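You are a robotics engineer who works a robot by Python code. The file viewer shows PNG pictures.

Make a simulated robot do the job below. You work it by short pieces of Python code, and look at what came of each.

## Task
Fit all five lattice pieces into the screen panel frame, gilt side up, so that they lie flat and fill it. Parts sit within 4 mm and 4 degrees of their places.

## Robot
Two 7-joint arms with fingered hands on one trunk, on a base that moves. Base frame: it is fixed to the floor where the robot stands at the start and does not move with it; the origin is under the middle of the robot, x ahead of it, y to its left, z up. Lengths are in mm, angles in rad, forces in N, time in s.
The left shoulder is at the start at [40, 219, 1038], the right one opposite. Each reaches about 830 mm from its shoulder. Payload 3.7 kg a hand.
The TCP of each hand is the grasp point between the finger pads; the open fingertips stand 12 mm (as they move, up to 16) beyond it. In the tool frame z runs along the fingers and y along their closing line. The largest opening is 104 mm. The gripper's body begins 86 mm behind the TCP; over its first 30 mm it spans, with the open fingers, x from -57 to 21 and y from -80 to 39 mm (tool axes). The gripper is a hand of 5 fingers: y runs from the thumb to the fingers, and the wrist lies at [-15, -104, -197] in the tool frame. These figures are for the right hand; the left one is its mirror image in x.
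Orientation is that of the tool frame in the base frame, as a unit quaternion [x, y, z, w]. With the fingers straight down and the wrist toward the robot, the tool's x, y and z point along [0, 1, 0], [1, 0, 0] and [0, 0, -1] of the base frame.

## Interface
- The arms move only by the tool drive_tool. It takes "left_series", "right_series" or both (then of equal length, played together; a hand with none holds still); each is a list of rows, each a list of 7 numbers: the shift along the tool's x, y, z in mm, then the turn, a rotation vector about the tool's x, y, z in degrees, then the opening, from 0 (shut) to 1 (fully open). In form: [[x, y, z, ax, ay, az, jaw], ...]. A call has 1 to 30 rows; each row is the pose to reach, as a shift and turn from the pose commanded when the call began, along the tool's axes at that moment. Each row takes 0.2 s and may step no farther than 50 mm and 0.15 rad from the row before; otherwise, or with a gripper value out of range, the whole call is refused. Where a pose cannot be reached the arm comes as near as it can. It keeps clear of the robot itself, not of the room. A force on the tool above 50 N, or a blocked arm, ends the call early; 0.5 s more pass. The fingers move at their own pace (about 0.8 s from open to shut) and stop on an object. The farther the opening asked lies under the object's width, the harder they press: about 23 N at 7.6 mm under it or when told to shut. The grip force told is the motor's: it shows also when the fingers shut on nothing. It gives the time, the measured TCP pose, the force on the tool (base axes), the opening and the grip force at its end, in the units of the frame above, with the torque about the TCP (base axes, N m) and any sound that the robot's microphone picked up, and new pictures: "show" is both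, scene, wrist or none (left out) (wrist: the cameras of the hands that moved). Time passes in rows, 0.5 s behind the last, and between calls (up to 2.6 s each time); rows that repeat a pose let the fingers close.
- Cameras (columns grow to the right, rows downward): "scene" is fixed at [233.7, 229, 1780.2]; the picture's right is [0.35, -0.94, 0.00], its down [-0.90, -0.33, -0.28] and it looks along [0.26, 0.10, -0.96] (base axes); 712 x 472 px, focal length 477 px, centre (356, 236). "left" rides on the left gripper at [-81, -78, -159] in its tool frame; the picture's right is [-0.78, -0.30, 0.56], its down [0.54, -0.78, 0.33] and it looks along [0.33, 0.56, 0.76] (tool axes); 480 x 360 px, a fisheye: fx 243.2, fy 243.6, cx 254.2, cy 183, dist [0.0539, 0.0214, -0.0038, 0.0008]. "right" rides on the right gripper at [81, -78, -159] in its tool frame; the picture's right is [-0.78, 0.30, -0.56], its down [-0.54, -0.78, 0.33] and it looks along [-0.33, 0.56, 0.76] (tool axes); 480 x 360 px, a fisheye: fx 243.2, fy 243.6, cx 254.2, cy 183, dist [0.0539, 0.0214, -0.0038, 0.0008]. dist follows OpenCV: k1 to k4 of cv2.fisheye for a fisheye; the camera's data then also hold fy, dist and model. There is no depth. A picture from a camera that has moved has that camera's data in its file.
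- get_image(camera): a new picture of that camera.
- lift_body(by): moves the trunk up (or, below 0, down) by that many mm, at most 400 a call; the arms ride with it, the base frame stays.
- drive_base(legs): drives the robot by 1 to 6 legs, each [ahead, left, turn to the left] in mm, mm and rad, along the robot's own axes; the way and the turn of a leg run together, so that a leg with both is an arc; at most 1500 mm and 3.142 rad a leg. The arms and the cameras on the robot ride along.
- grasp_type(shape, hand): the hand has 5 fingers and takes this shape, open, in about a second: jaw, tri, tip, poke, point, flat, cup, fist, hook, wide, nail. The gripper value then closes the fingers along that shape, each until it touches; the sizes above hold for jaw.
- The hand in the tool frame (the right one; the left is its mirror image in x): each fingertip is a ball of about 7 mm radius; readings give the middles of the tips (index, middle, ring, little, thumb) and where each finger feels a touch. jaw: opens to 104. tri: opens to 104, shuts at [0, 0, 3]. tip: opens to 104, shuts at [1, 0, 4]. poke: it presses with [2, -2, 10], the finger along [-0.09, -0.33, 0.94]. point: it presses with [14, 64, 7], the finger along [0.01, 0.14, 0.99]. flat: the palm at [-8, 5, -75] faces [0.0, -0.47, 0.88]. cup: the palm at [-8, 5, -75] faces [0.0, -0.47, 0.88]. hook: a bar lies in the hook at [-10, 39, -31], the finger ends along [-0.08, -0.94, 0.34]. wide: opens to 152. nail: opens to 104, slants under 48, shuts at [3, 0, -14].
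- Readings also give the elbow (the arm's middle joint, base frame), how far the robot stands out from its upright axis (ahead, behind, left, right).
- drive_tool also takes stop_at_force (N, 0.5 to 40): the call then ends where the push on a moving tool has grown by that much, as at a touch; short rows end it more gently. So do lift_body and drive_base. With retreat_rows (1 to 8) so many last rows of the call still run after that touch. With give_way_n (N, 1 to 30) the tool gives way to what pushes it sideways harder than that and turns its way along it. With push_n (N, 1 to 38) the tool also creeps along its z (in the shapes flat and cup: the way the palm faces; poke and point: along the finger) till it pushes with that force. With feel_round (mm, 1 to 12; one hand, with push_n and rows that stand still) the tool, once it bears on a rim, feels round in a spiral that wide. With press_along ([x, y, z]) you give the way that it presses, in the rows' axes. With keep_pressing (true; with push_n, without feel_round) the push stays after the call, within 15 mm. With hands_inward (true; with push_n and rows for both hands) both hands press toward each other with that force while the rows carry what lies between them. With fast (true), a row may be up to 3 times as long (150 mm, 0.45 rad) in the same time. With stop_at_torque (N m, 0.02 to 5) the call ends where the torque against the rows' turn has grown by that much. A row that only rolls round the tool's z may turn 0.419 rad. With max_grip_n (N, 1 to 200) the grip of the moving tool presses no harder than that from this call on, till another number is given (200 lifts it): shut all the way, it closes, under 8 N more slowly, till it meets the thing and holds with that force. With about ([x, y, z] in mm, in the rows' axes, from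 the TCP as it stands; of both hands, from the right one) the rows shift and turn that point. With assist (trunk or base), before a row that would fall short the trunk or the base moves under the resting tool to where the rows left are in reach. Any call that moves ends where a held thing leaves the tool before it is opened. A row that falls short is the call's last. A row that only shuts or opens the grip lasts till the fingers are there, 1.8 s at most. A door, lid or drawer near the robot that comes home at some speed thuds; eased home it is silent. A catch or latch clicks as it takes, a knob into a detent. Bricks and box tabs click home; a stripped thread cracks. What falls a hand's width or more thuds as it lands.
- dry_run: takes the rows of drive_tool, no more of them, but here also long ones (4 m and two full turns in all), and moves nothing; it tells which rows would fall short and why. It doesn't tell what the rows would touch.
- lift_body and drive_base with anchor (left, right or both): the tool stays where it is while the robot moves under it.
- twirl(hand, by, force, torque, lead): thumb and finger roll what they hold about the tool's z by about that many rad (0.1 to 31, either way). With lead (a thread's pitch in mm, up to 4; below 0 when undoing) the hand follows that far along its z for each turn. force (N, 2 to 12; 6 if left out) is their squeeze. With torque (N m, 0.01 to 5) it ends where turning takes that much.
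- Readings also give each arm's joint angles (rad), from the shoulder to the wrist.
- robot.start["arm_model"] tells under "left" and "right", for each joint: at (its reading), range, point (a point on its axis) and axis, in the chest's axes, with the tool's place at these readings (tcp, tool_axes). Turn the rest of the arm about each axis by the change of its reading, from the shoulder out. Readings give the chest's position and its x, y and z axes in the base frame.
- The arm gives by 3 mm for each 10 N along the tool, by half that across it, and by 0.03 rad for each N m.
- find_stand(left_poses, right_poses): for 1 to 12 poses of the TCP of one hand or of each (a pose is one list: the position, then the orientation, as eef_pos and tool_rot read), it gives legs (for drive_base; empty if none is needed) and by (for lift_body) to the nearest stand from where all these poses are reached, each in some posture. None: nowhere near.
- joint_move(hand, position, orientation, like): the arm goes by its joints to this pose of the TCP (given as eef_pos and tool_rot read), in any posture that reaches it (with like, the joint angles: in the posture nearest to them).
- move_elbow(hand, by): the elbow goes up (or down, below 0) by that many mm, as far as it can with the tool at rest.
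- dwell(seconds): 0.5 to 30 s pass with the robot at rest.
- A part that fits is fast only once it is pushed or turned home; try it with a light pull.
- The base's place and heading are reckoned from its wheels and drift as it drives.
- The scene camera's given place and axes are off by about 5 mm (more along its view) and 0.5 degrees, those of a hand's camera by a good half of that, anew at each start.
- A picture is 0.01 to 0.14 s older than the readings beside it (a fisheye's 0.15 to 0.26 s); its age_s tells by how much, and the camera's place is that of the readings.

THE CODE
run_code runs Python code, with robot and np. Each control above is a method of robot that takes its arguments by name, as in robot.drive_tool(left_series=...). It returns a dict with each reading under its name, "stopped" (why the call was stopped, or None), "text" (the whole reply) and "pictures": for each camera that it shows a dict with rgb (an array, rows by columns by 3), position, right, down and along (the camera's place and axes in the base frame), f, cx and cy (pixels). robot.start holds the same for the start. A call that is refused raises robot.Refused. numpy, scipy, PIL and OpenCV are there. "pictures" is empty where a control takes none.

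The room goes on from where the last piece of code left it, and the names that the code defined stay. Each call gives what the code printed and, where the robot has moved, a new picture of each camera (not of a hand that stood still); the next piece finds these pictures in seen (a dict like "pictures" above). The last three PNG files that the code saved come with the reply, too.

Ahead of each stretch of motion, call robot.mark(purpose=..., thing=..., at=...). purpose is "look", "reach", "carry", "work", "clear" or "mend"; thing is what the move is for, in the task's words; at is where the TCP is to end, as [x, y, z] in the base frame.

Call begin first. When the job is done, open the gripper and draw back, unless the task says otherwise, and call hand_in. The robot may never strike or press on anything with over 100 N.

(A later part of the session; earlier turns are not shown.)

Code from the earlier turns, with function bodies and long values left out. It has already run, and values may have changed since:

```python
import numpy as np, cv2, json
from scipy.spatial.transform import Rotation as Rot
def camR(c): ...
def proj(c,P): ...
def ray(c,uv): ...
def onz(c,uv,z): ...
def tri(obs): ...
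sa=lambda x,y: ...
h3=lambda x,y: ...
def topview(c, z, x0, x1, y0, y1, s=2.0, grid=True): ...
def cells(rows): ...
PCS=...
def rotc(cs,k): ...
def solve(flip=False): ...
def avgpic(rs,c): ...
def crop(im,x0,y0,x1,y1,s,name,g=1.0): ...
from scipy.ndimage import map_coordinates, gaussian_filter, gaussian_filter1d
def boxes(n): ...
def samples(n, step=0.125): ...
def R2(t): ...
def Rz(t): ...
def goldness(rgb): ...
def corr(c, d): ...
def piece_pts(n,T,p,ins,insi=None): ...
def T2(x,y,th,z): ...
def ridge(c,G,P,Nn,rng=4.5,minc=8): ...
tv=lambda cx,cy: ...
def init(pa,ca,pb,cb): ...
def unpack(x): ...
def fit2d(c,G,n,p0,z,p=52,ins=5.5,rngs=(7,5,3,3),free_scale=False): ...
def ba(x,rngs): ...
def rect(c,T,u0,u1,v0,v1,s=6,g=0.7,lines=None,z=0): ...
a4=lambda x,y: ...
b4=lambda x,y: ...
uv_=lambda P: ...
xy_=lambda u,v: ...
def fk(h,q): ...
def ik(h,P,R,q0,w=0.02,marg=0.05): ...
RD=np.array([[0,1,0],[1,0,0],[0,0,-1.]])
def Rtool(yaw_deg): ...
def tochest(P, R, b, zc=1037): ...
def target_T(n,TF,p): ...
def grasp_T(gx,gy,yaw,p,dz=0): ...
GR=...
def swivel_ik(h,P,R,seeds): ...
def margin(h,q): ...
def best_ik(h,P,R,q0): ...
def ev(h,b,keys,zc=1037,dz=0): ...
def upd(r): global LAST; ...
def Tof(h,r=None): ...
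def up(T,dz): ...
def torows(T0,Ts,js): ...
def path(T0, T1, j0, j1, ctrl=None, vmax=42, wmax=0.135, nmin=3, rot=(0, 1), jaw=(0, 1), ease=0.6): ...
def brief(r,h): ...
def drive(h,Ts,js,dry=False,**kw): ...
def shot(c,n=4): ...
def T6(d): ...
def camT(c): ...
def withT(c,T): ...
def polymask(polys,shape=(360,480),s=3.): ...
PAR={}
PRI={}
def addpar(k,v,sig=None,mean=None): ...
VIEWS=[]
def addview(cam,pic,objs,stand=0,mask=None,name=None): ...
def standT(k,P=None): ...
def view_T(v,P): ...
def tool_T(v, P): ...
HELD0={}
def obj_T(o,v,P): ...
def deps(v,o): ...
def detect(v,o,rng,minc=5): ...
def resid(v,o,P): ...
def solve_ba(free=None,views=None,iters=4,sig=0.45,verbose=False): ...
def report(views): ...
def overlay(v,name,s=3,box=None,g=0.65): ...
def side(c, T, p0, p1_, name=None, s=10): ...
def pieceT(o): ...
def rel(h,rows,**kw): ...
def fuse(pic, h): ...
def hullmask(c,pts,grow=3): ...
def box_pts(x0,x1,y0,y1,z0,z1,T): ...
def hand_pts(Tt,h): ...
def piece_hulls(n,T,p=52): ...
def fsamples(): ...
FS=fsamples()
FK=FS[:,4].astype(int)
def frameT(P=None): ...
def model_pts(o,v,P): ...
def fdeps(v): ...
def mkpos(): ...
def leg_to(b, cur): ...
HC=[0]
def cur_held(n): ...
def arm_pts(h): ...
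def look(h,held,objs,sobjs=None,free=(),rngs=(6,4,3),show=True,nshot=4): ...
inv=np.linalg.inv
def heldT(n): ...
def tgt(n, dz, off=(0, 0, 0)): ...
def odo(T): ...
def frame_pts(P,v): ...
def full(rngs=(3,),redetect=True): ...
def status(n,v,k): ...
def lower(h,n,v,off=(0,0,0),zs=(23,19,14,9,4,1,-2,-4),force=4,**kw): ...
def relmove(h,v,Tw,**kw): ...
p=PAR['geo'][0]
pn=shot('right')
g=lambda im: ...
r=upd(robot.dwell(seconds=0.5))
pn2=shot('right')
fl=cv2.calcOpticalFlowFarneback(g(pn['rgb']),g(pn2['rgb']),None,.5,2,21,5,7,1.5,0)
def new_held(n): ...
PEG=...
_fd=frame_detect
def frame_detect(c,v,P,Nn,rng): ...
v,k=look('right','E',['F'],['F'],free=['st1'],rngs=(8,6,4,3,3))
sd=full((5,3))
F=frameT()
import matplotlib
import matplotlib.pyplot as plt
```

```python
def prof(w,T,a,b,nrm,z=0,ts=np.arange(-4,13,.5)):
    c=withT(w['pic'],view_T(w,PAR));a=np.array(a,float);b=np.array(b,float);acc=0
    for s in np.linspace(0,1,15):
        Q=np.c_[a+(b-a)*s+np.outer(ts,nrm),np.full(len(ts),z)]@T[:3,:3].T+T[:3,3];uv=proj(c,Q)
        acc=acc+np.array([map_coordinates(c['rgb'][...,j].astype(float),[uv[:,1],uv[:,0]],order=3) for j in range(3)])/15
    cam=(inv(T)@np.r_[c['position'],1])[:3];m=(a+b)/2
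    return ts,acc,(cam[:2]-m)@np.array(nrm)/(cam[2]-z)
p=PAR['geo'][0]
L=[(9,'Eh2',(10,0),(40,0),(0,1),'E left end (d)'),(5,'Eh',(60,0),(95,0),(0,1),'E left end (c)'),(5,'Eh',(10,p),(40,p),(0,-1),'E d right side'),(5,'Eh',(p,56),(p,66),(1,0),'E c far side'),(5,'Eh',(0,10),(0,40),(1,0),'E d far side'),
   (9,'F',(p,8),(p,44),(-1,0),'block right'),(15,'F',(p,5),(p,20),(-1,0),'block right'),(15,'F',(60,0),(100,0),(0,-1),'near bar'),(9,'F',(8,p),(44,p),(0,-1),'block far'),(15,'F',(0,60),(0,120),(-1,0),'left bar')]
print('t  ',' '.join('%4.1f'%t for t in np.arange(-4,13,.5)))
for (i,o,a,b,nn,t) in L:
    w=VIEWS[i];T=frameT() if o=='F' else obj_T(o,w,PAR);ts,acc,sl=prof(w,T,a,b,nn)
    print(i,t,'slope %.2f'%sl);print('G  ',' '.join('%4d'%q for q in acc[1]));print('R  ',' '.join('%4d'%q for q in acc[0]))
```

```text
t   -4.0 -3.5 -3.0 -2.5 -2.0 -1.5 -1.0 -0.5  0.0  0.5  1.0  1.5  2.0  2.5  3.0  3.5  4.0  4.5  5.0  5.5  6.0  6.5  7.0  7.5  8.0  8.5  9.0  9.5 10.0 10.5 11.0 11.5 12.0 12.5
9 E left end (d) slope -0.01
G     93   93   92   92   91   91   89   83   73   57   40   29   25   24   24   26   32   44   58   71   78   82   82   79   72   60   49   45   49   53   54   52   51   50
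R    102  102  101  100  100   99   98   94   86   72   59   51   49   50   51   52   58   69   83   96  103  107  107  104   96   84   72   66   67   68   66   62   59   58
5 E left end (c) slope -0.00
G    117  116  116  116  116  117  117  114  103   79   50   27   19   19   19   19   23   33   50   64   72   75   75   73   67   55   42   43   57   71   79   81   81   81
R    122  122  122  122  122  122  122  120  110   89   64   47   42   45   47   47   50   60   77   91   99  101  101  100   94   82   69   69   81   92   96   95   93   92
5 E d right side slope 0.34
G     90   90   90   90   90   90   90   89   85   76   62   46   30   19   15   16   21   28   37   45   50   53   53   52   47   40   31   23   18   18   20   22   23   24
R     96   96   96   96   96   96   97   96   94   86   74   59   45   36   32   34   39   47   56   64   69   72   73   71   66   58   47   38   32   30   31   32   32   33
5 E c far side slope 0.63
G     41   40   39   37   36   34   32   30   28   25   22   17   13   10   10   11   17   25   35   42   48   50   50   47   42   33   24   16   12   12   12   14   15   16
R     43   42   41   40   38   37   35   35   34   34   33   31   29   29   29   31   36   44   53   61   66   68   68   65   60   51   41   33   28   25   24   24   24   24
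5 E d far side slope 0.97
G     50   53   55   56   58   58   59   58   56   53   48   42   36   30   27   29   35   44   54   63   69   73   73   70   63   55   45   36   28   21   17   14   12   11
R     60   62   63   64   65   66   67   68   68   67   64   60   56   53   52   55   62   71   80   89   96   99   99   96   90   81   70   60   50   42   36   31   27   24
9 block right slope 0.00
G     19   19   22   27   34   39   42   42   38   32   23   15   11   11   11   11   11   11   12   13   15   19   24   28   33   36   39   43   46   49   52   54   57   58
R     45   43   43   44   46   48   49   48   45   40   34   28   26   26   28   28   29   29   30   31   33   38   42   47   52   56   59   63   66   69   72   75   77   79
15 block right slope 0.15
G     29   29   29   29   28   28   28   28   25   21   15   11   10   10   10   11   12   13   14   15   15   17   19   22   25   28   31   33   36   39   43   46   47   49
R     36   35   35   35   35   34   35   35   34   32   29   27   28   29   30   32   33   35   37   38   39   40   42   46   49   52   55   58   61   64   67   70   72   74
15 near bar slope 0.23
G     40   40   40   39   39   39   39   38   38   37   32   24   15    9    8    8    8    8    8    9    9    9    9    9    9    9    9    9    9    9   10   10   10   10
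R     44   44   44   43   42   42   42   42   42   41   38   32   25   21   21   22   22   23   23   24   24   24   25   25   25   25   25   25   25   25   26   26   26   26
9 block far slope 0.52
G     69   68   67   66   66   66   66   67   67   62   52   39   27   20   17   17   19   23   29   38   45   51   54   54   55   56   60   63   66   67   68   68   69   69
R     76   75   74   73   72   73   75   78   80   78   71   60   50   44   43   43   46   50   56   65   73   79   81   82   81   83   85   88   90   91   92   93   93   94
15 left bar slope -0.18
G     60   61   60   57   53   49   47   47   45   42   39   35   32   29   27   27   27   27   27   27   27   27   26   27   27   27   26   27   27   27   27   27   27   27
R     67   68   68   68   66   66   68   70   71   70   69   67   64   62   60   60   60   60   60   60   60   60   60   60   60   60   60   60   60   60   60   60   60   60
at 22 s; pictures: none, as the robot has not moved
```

```python
def relmove(h,v,Tw,settle=2,**kw):
    T0=tool_T(v,PAR);pk={a:kw.pop(a) for a in ('ctrl','vmax','wmax','nmin','rot') if a in kw}
    Ts,js=path(T0,Tw,0,0,**pk);Ts+= [Ts[-1]]*settle;js+=[0]*settle
    r=upd(robot.drive_tool(**{h+'_series':torows(T0,Ts,js)},**kw));brief(r,h);return r
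T0=tool_T(v,PAR);Ta=tgt('E',21,(8,8,0))@inv(heldT('E'));Tw=tgt('E',5,(8,8,0))@inv(heldT('E'))
Ts,js=path(T0,Ta,0,0,wmax=.06,nmin=3);Ts+=[up(Ta,-3),up(Ta,-9),up(Ta,-14),Tw,Tw,Tw]
robot.mark(purpose='carry',thing='lattice piece (E) into the frame',at=[float(a) for a in odo(Tw)[:3,3]])
r=upd(robot.drive_tool(right_series=torows(T0,Ts,[0]*len(Ts))));brief(r,'right')
v,k=look('right','E',['F'],['F'],rngs=(8,6,4,3));status('E',v,k)
print('tool err',(inv(frameT())@tool_T(v,PAR))[:3,3]-(inv(frameT())@Tw)[:3,3],np.degrees(Rot.from_matrix(tool_T(v,PAR)[:3,:3]@Tw[:3,:3].T).as_rotvec()))
```

```text
t 23.9 stopped None | pos [566.7 721.  780.4] rot [-3.09 -4.72 17.58] F [0.3, 0.0, -1.1] M [0.0, -0.02, 0.03] gap 10.1 grip 22.8
   q [1.3, 0.056, -1.375, 1.114, 0.555, -1.403, 1.222] elbow [417.5, 389.4, 968.9] chest [8.5, 426.6, 1047.7] tips [[8.1, 11.4, 3.1], [-6.3, 8.7, 2.1], [-25.0, -5.5, -64.8], [-37.3, -5.5, -71.0], [1.5, -9.1, 1.4]]
    left_mean force [-0.08, -0.27, -0.13]
    right_mean force [0.26, -0.08, -0.78]
    right_touch [[7.8, 7.0, 3.2], [-5.0, 5.1, 2.0], None, None, [1.7, -3.8, 2.4]]
    right joints allow a turn about the tool's z of [0.698, -1.571]
17 right {'Eh6': (74, 0.04), 'F': (45, 0.17)}
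18 scene {'Eh6': (27, 0.03), 'F': (82, 0.1)}
held change [-5.91   4.627  1.133] [ 0.988  2.307 -4.821]
view corr [-0.026 -0.234  0.264] [ 0.187 -0.049 -0.319]
E offset u,v,z(top over frame top) [5.91 7.32 5.08] rot u,v,z deg [ 1.97 -0.78 -4.4 ]
tool err [-1.336  1.032 -0.005] [0.106 0.378 0.425]
at 24 s; pictures: scene, right, a.png, b.png
```

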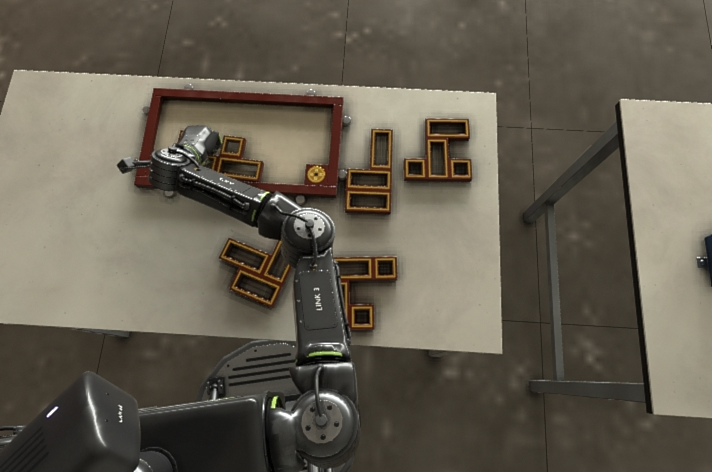

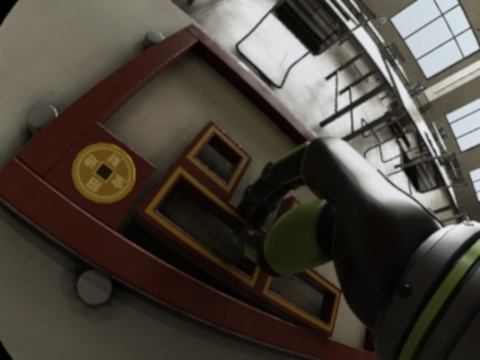

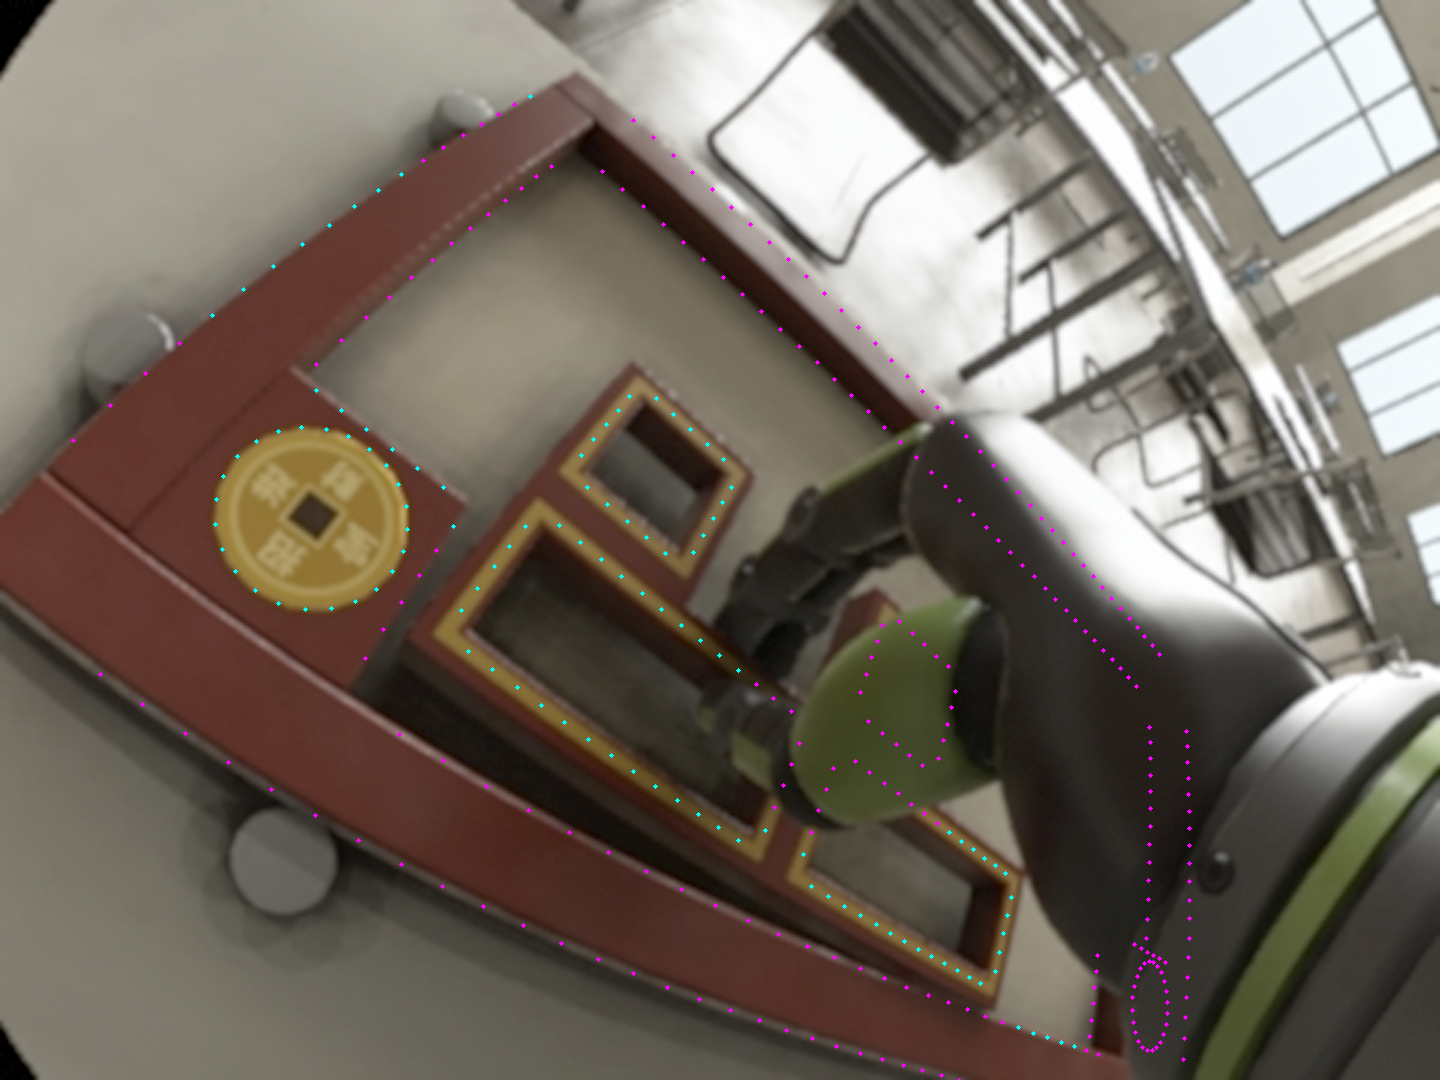

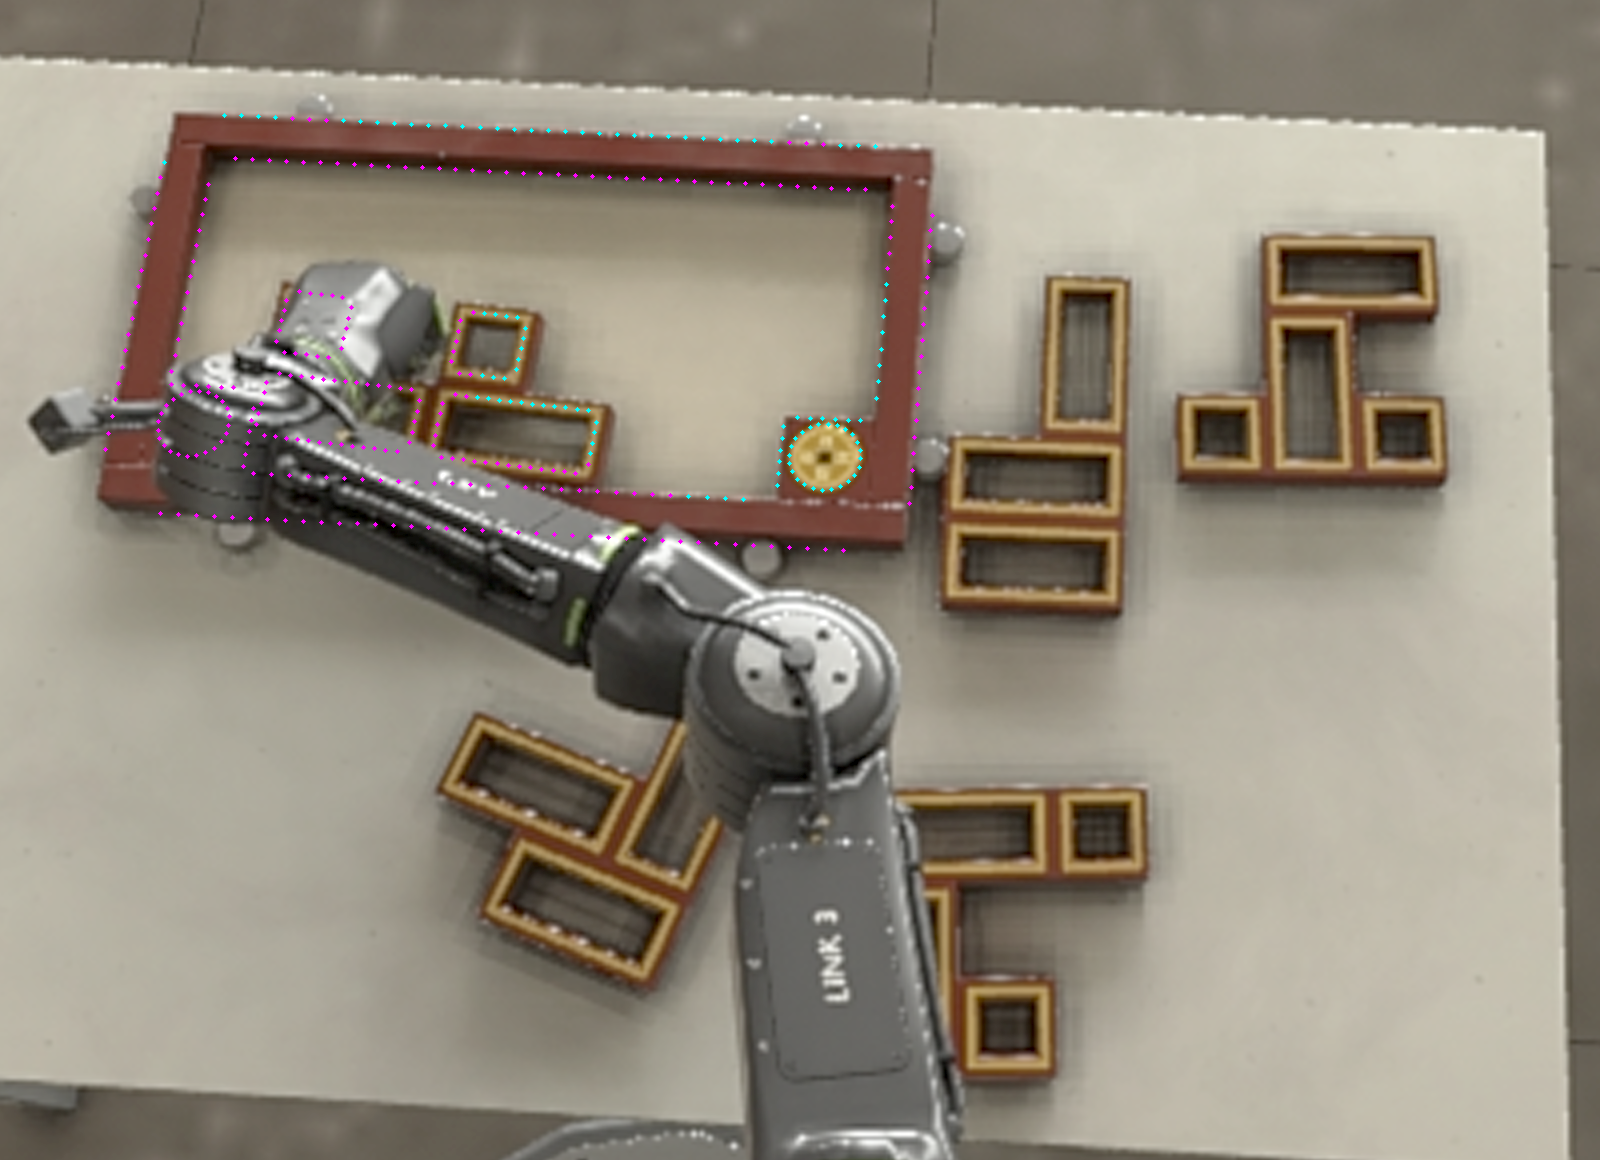

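```python
T0=tool_T(v,PAR);H=inv(heldT('E'))
Ts=[tgt('E',3,(4,4,-2))@H,tgt('E',2,(1.5,1,-.5))@H,tgt('E',1,(-.5,-1.5,0))@H,tgt('E',0,(-1.5,-2.5,0))@H];Ts+=[Ts[-1]]*2
robot.mark(purpose='carry',thing='lattice piece (E) into its corner',at=[float(a) for a in odo(Ts[-1])[:3,3]])
r=upd(robot.drive_tool(right_series=torows(T0,Ts,[0]*len(Ts)),stop_at_force=7));brief(r,'right')
v,k=look('right','E',['F'],['F'],rngs=(8,6,4,3));status('E',v,k)
print('tool err',(inv(frameT())@tool_T(v,PAR))[:3,3]-(inv(frameT())@Ts[-1])[:3,3],np.degrees(Rot.from_matrix(tool_T(v,PAR)[:3,:3]@Ts[-1][:3,:3].T).as_rotvec()))
```

```text
t 25.4 stopped None | pos [555.2 723.6 778.7] rot [-2.61 -3.1  21.69] F [2.3, -1.3, 3.5] M [-0.02, -0.05, 0.04] gap 10.0 grip 23.2
   q [1.288, 0.073, -1.363, 1.152, 0.585, -1.377, 1.169] elbow [416.3, 383.1, 962.1] chest [8.4, 426.1, 1047.7] tips [[8.7, 11.1, 4.1], [-9.2, 8.6, 2.7], [-25.0, -5.5, -64.8], [-37.3, -5.5, -71.0], [3.5, -9.0, 1.1]]
    left_mean force [0.02, 0.72, 0.06]
    right_mean force [2.83, -1.35, 3.45]
    right_touch [[9.8, 7.0, 2.5], [-8.7, 5.3, 1.9], None, None, [2.7, -4.1, 1.1]]
    right joints allow a turn about the tool's z of [0.873, -1.571]
19 right {'Eh7': (74, 0.04), 'F': (46, 0.13)}
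20 scene {'Eh7': (25, 0.04), 'F': (83, 0.09)}
held change [-0.788 -0.617 -0.263] [-0.191 -0.444 -0.142]
view corr [-0.133  0.222  0.596] [ 0.185 -0.045 -0.385]
E offset u,v,z(top over frame top) [-0.78 -0.91  2.35] rot u,v,z deg [-0.1  -0.02 -0.3 ]
tool err [1.509 1.103 2.411] [-0.099 -0.389 -0.155]
at 25 s; pictures: scene, right, a.png, b.png
```

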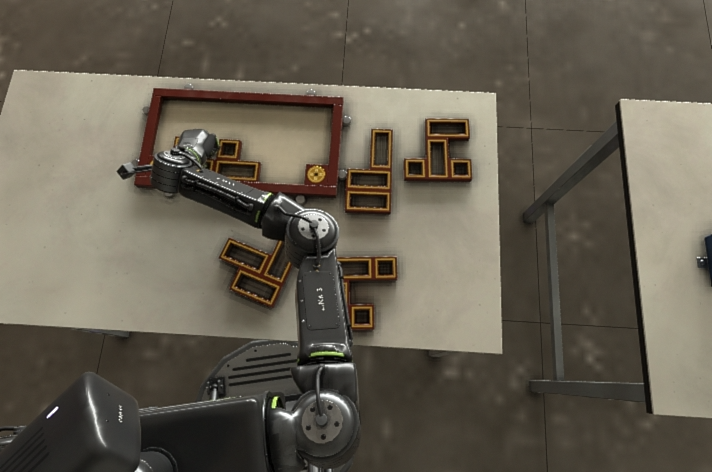

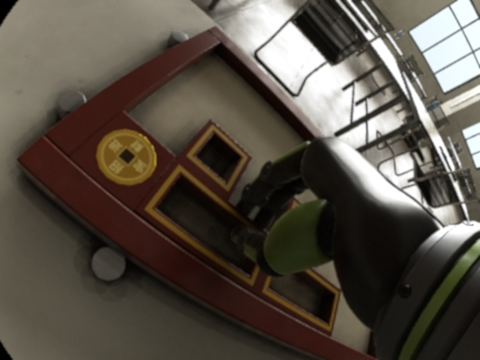

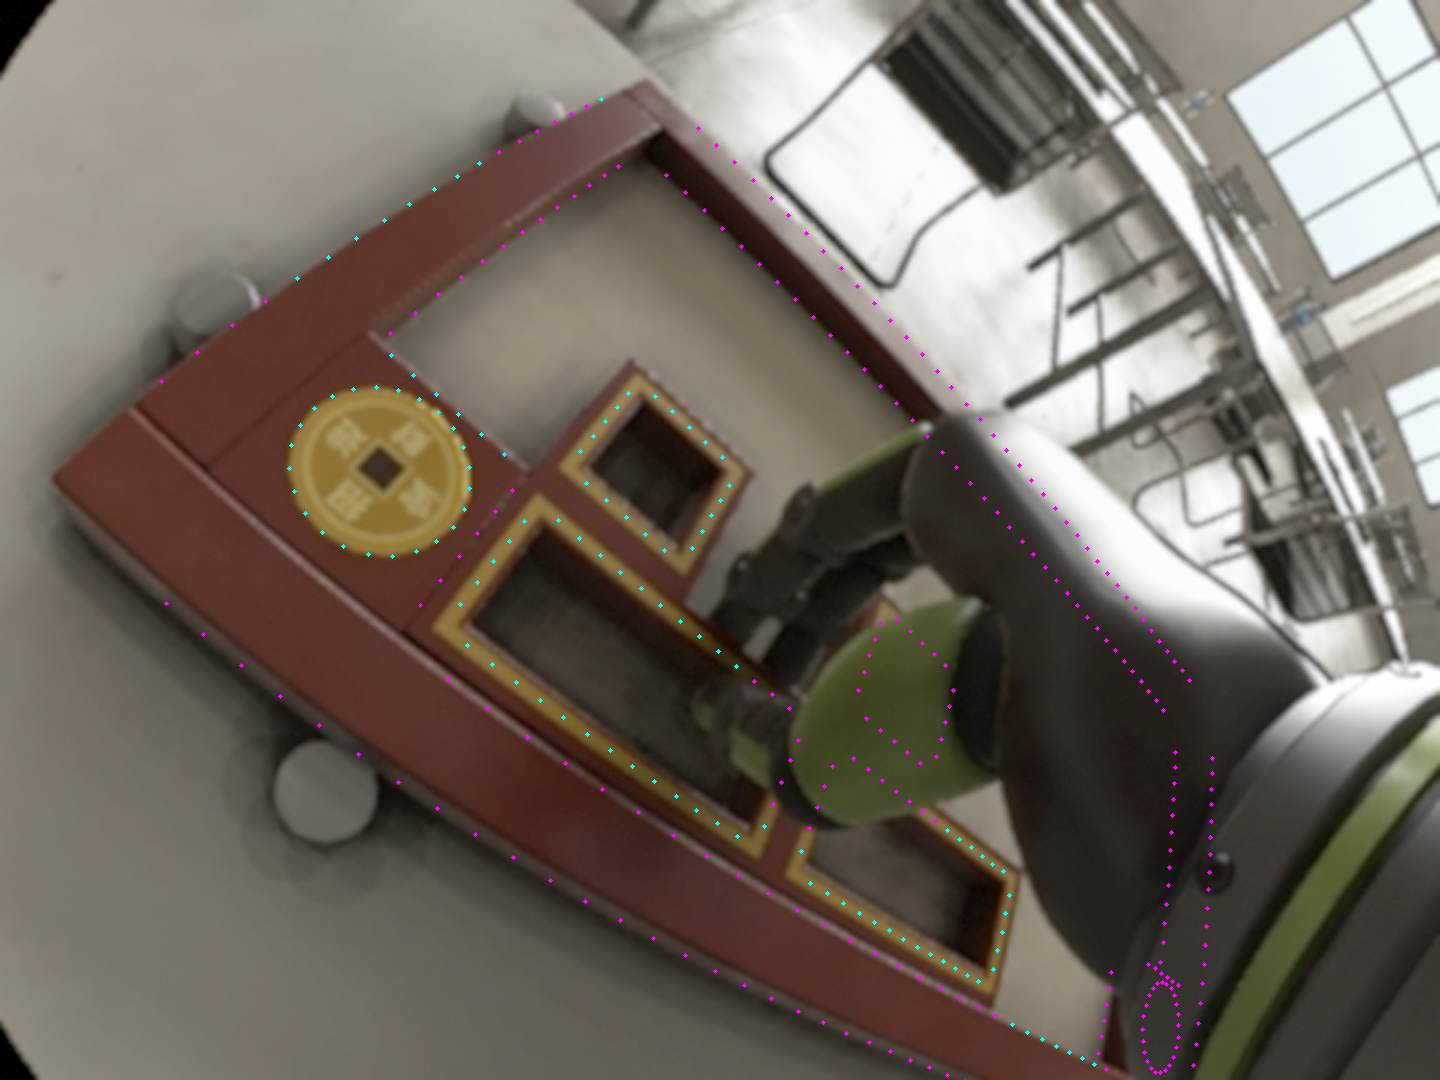

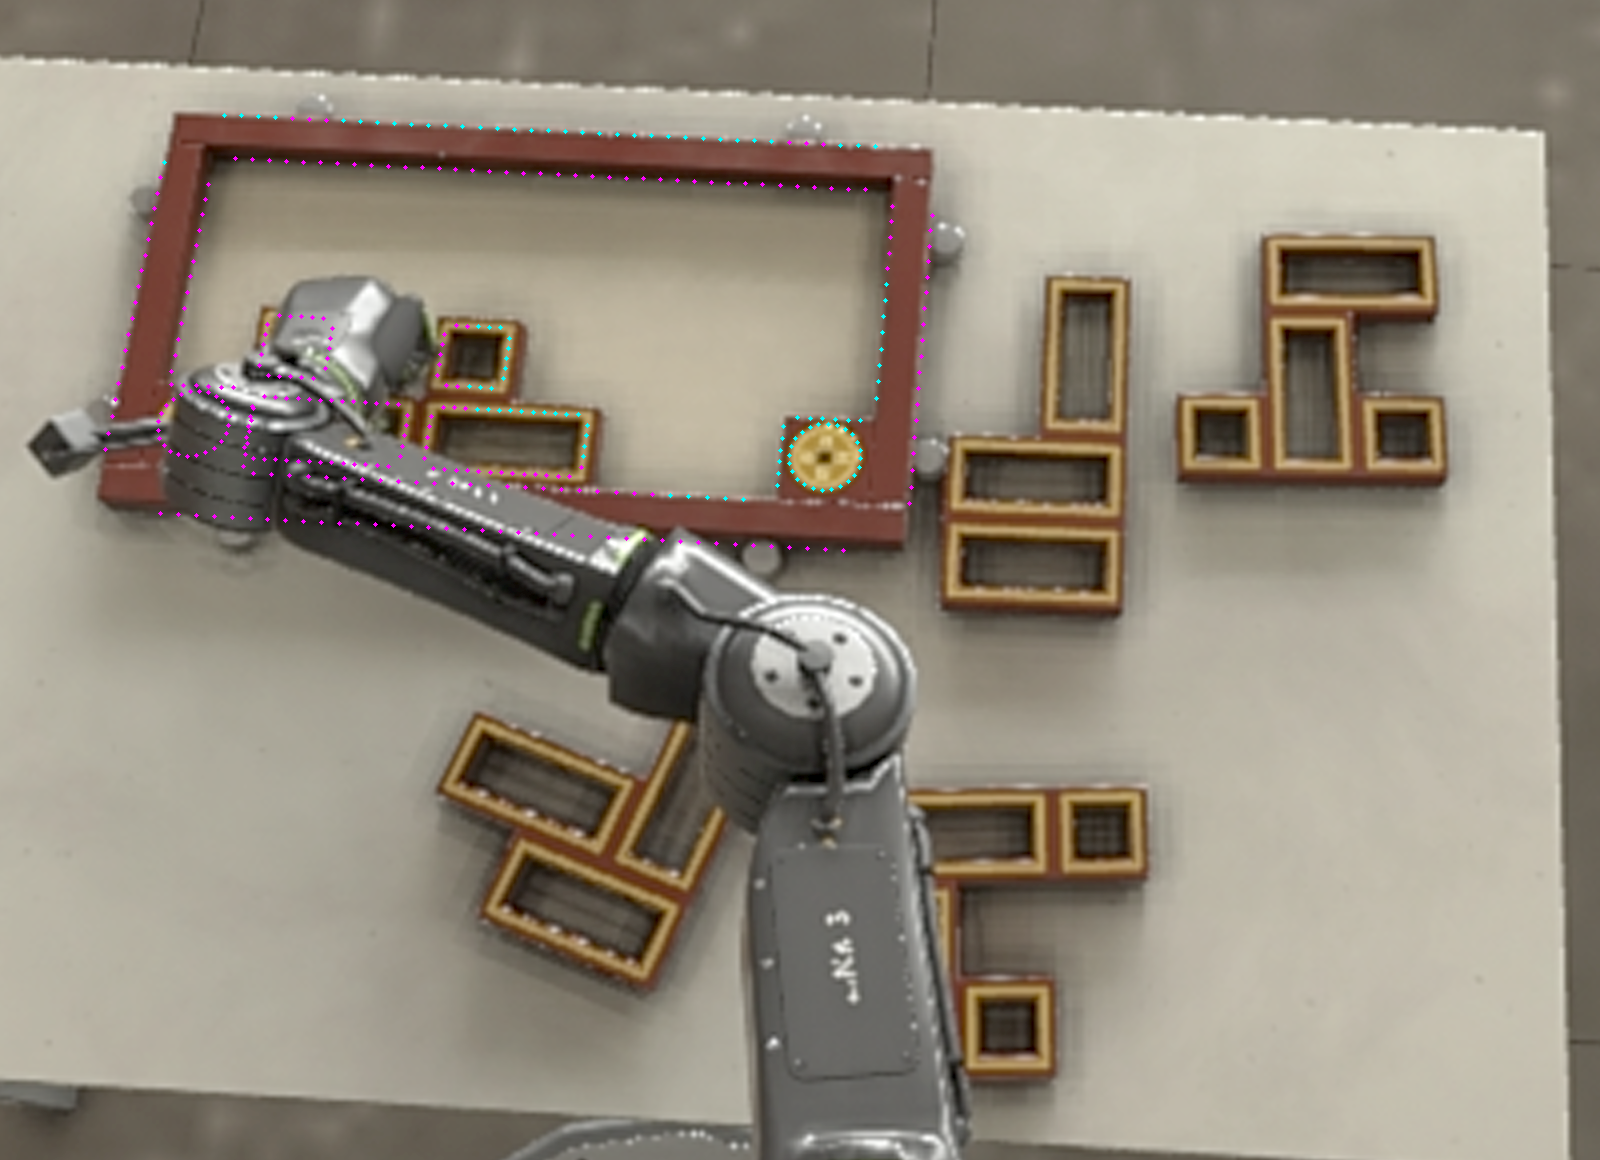

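```python
TE_last=obj_T(k,v,PAR);PAR['dzp'][0]=TE_last[2,3]-PAR['geo'][2];PRI['dzp']=(PAR['dzp'].copy(),np.array([1.]))
def to_placed(n,T): addpar(n+'p',[T[0,3],T[1,3],np.arctan2(T[1,0],T[0,0])])
to_placed('E',TE_last)
robot.mark(purpose='clear',thing='lattice piece (E)',at=[float(a) for a in up(Tof('right'),25)[:3,3]])
r=rel('right',[[0,0,-1,0,0,0,.24],[0,0,-2,0,0,0,.24],[0,0,-2.5,0,0,0,.24]])
GR['D']=('D',1.394,0.82,90.5)
TgD=odo(pieceT('D0')@grasp_T(*GR['D'][1:],52,0));T0=Tof('right')
def lift_and_go(T0,T1,j0,j1,lift=22,h=70,**kw):
    Ta=up(T0,lift);Ts,js=path(Ta,T1,j0,j1,ctrl=[Ta[:3,3]+[0,0,h],T1[:3,3]+[0,0,h*.7]],**kw)
    return [up(T0,lift*.35),Ta]+Ts,[j0,j0]+js
Ts,js=lift_and_go(T0,up(TgD,45),.24,.74,rot=(.08,.9),jaw=(.1,.6))
r=drive('right',Ts+[TgD],js+[.74],dry=True)
```

```text
t 26.5 stopped None | pos [553.4 724.2 778.5] rot [-2.69 -3.01 21.59] F [-0.6, -0.1, -0.5] M [-0.02, 0.0, -0.02] gap 25.9 grip 0.1
   q [1.288, 0.073, -1.361, 1.155, 0.588, -1.382, 1.169] elbow [417.7, 384.3, 962.0] chest [8.4, 426.6, 1047.7] tips [[9.0, 19.2, 3.6], [-9.0, 19.5, 4.0], [-24.9, -6.2, -59.8], [-37.1, -6.9, -65.4], [0.6, -20.1, 2.4]]
    right joints allow a turn about the tool's z of [0.873, -1.571]
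19 rows: every row is in reach
right fingertips at the last pose, as now bent (base frame): [[346.0, 286.0, 773.0], [362.0, 294.0, 773.0], [387.0, 274.0, 837.0], [398.0, 279.0, 843.0], [368.0, 253.0, 775.0]]
at 26 s; pictures: scene, right
```

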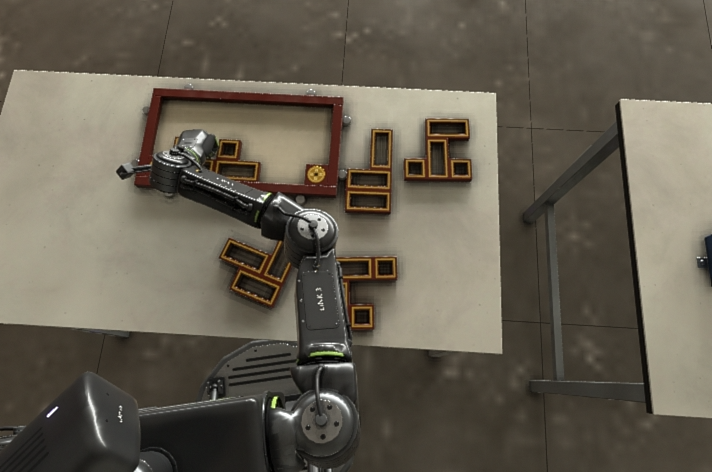

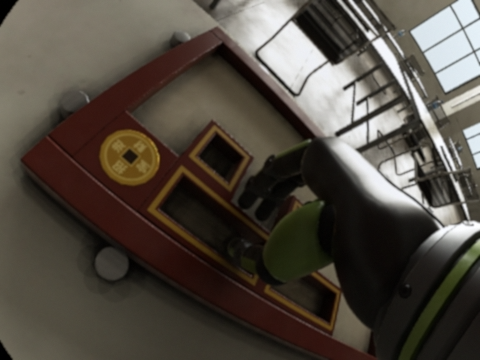

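```python
robot.mark(purpose='reach',thing='lattice piece (D)',at=[float(a) for a in up(TgD,-3)[:3,3]])
Ts,js=lift_and_go(T0,up(TgD,35),.24,.74,rot=(.08,.9),jaw=(.1,.6))
r=drive('right',Ts+[Ts[-1]]*2,js+[.74]*2)
v,k=look('right',None,['D0','C0'],['F','Ep','A0','B0','C0'],free=['Ep','st1'],rngs=(7,5,3))
print(inv(pieceT('D0'))@tool_T(v,PAR))
```

```text
t 31.3 stopped None | pos [360.3 271.7 811.9] rot [ -0.38   0.   111.68] F [-0.3, -0.4, -0.3] M [-0.01, -0.01, 0.05] gap 74.8 grip 0.1
   q [1.066, 1.803, -1.297, 2.323, 2.107, -1.004, -1.173] elbow [248.3, -51.4, 1079.1] chest [7.0, 422.4, 1046.9] tips [[9.2, 45.0, 4.0], [-7.9, 45.8, 4.2], [-25.4, -7.0, -55.8], [-35.6, -7.9, -62.3], [-0.5, -46.9, 3.4]]
    left_mean force [0.06, -0.2, 0.01]
    right_mean force [-0.13, -0.15, -0.12]
    right joints allow a turn about the tool's z of [0.524, -2.793]
21 right {'D0': (56, 0.04), 'C0': (47, 0.03)}
22 scene {'F': (127, 0.1), 'Ep': (112, 0.03), 'A0': (108, 0.05), 'B0': (112, 0.04), 'C0': (108, 0.03)}
view corr [-0.243  0.131  0.303] [-0.017  0.071 -0.057]
[[ 0.025 -1.     0.002 77.45 ]
 [-1.    -0.025  0.007 46.724]
 [-0.007 -0.003 -1.    34.75 ]
 [ 0.     0.     0.     1.   ]]
at 31 s; pictures: scene, right, a.png, b.png
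```

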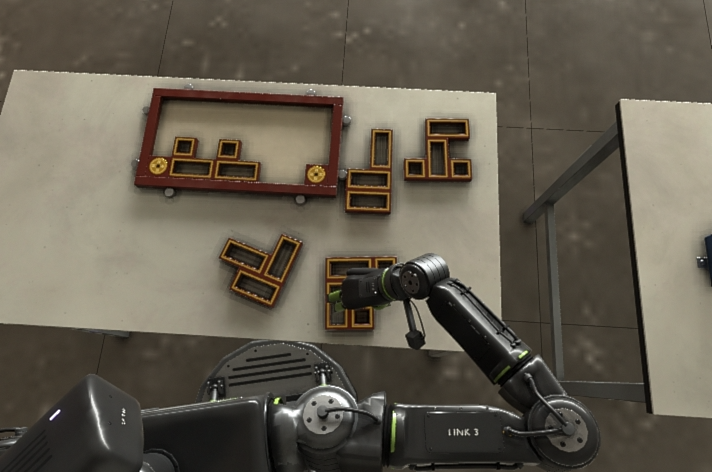

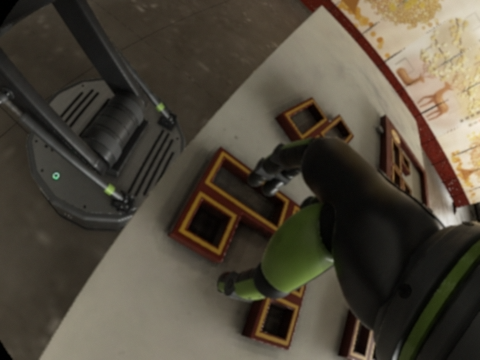

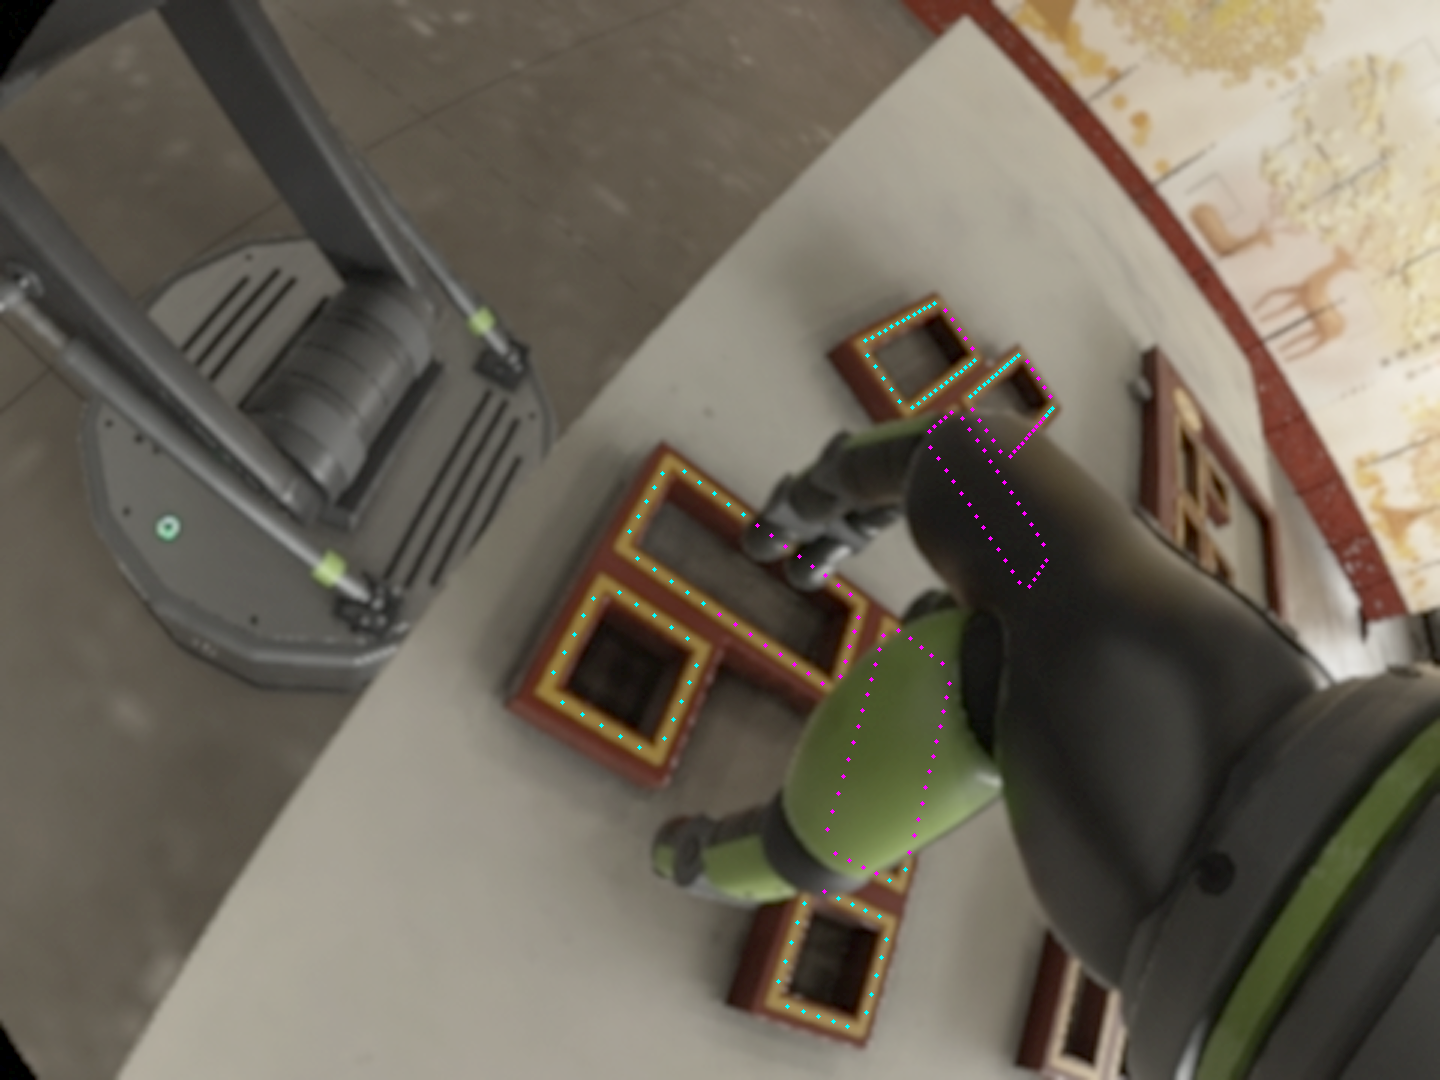

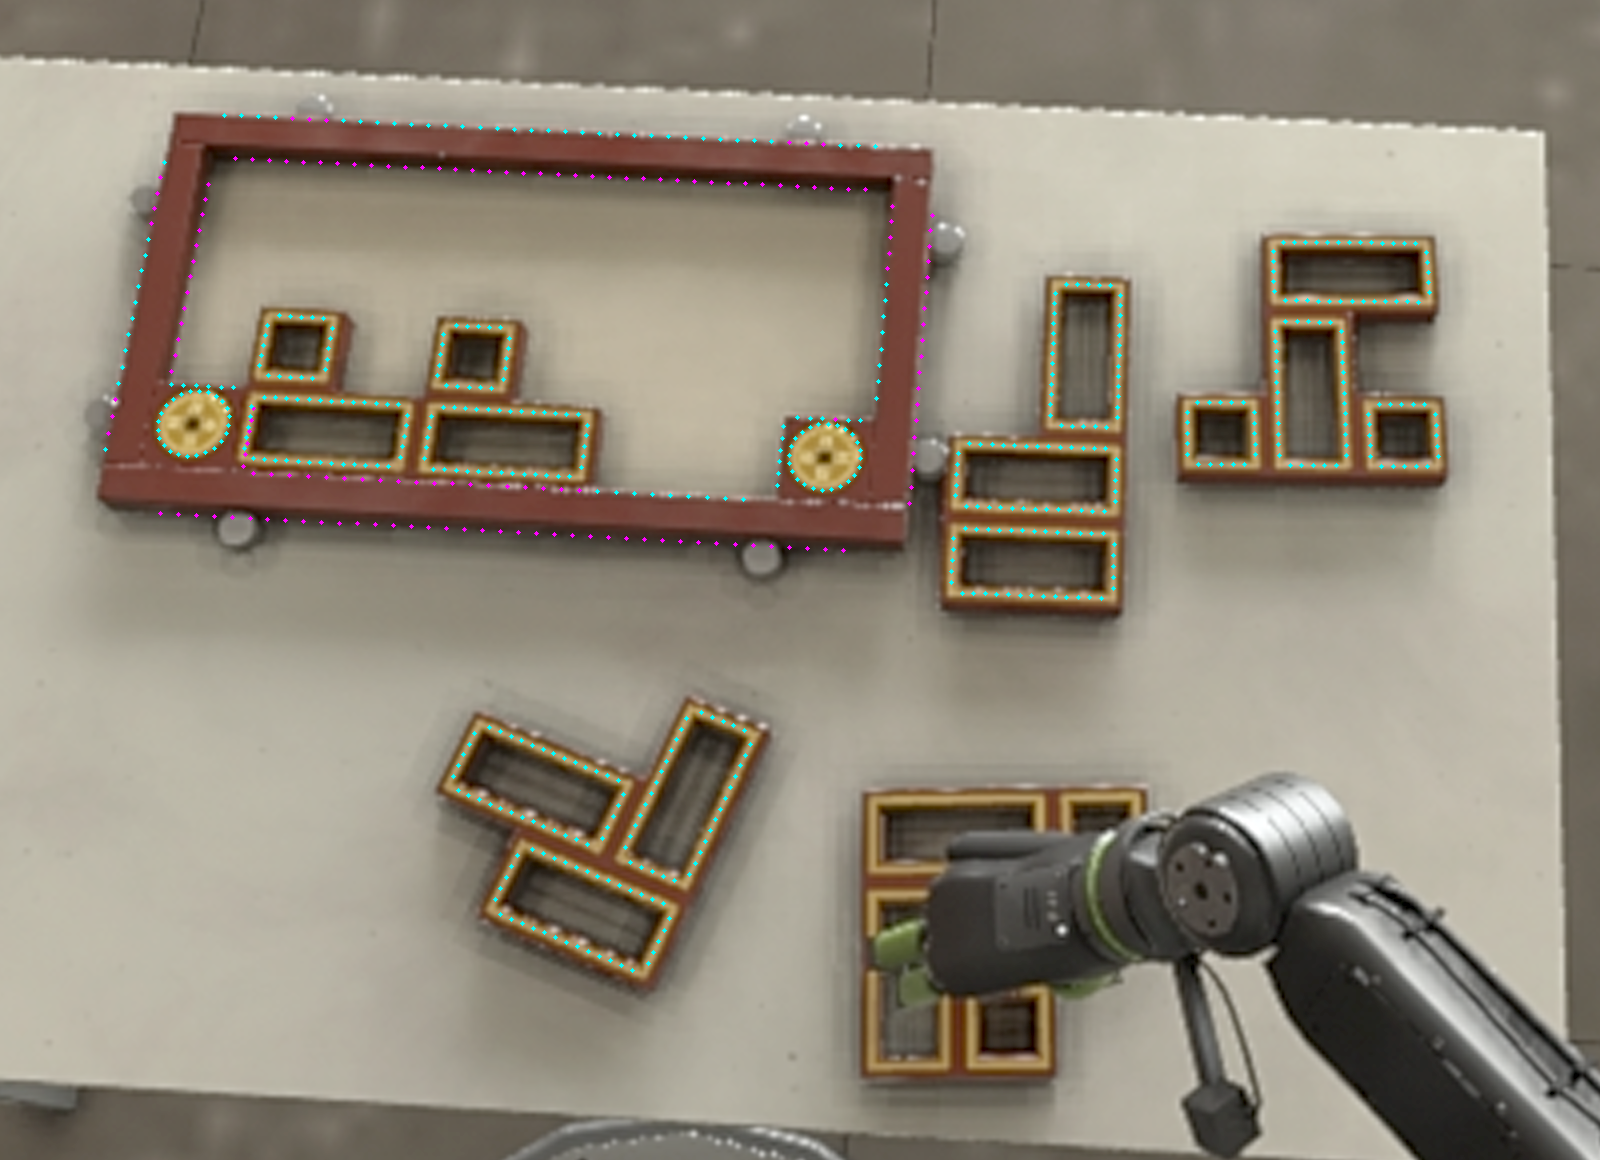

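```python
def placed_status(n):
    T=T2(*PAR[n+'p'],PAR['geo'][2]+PAR['dzp'][0]);F=frameT();Tn=target_T(n,F,PAR['geo'][0]);c=np.r_[(np.mean(cells(PCS[n]),0)+.5)*PAR['geo'][0],0,1]
    d=F[:3,:3].T@(T@c-Tn@c)[:3];yaw=np.degrees(Rot.from_matrix(T[:3,:3]@Tn[:3,:3].T).as_rotvec()[2]);print(n,'placed offset',d.round(2),'yaw %.2f'%yaw);return d,yaw
VIEWS[19]['objs']=['Ep','F'];VIEWS[20]['objs']=['Ep','F'];PAR_E7=PAR['Eh7']
for i in (19,20): VIEWS[i]['masks'].pop('Ep',None)
sd=full((3,));report(VIEWS[15:]);placed_status('E')
for q in ['geo','F','Fg','dzp','eb:right','st1','cam:right']: print(q,PAR[q],sd[q])
print(inv(pieceT('D0'))@tool_T(v,PAR))
```

```text
15 right {'Eh5': (70, 0.04), 'F': (55, 0.17)}
16 scene {'Eh5': (30, 0.16), 'F': (88, 0.09)}
17 right {'Eh6': (74, 0.04), 'F': (47, 0.12)}
18 scene {'Eh6': (27, 0.03), 'F': (82, 0.1)}
19 right {'Ep': (74, 0.04), 'F': (47, 0.16)}
20 scene {'Ep': (25, 0.04), 'F': (83, 0.09)}
21 right {'D0': (56, 0.03), 'C0': (47, 0.03)}
22 scene {'F': (127, 0.1), 'Ep': (112, 0.04), 'A0': (108, 0.05), 'B0': (112, 0.04), 'C0': (108, 0.03)}
E placed offset [-0.81 -0.94  2.02] yaw -0.26
geo [ 51.862   6.743 777.201] [0.096 0.014 0.828]
F [469.229 840.646  -1.274] [2.052 1.745 0.003]
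Fg [ 1.931  1.139 20.828  0.9    1.564 20.02  14.    17.   ] [0.368 0.12  0.226 0.117 0.298 0.097 3.    3.   ]
dzp [3.953] [0.364]
eb:right [ 0.31   0.103 -0.97 ] [0.139 0.096 0.132]
st1 [-1.569 -1.49  -0.594  0.001 -0.     0.015] [1.361 1.667 0.761 0.001 0.001 0.003]
cam:right [ 0.984  1.293  1.293  0.002  0.003 -0.003] [0.734 0.768 0.949 0.002 0.001 0.002]
[[ 0.025 -1.     0.002 77.299]
 [-1.    -0.025  0.005 46.992]
 [-0.005 -0.003 -1.    34.673]
 [ 0.     0.     0.     1.   ]]
at 31 s; pictures: none, as the robot has not moved
```

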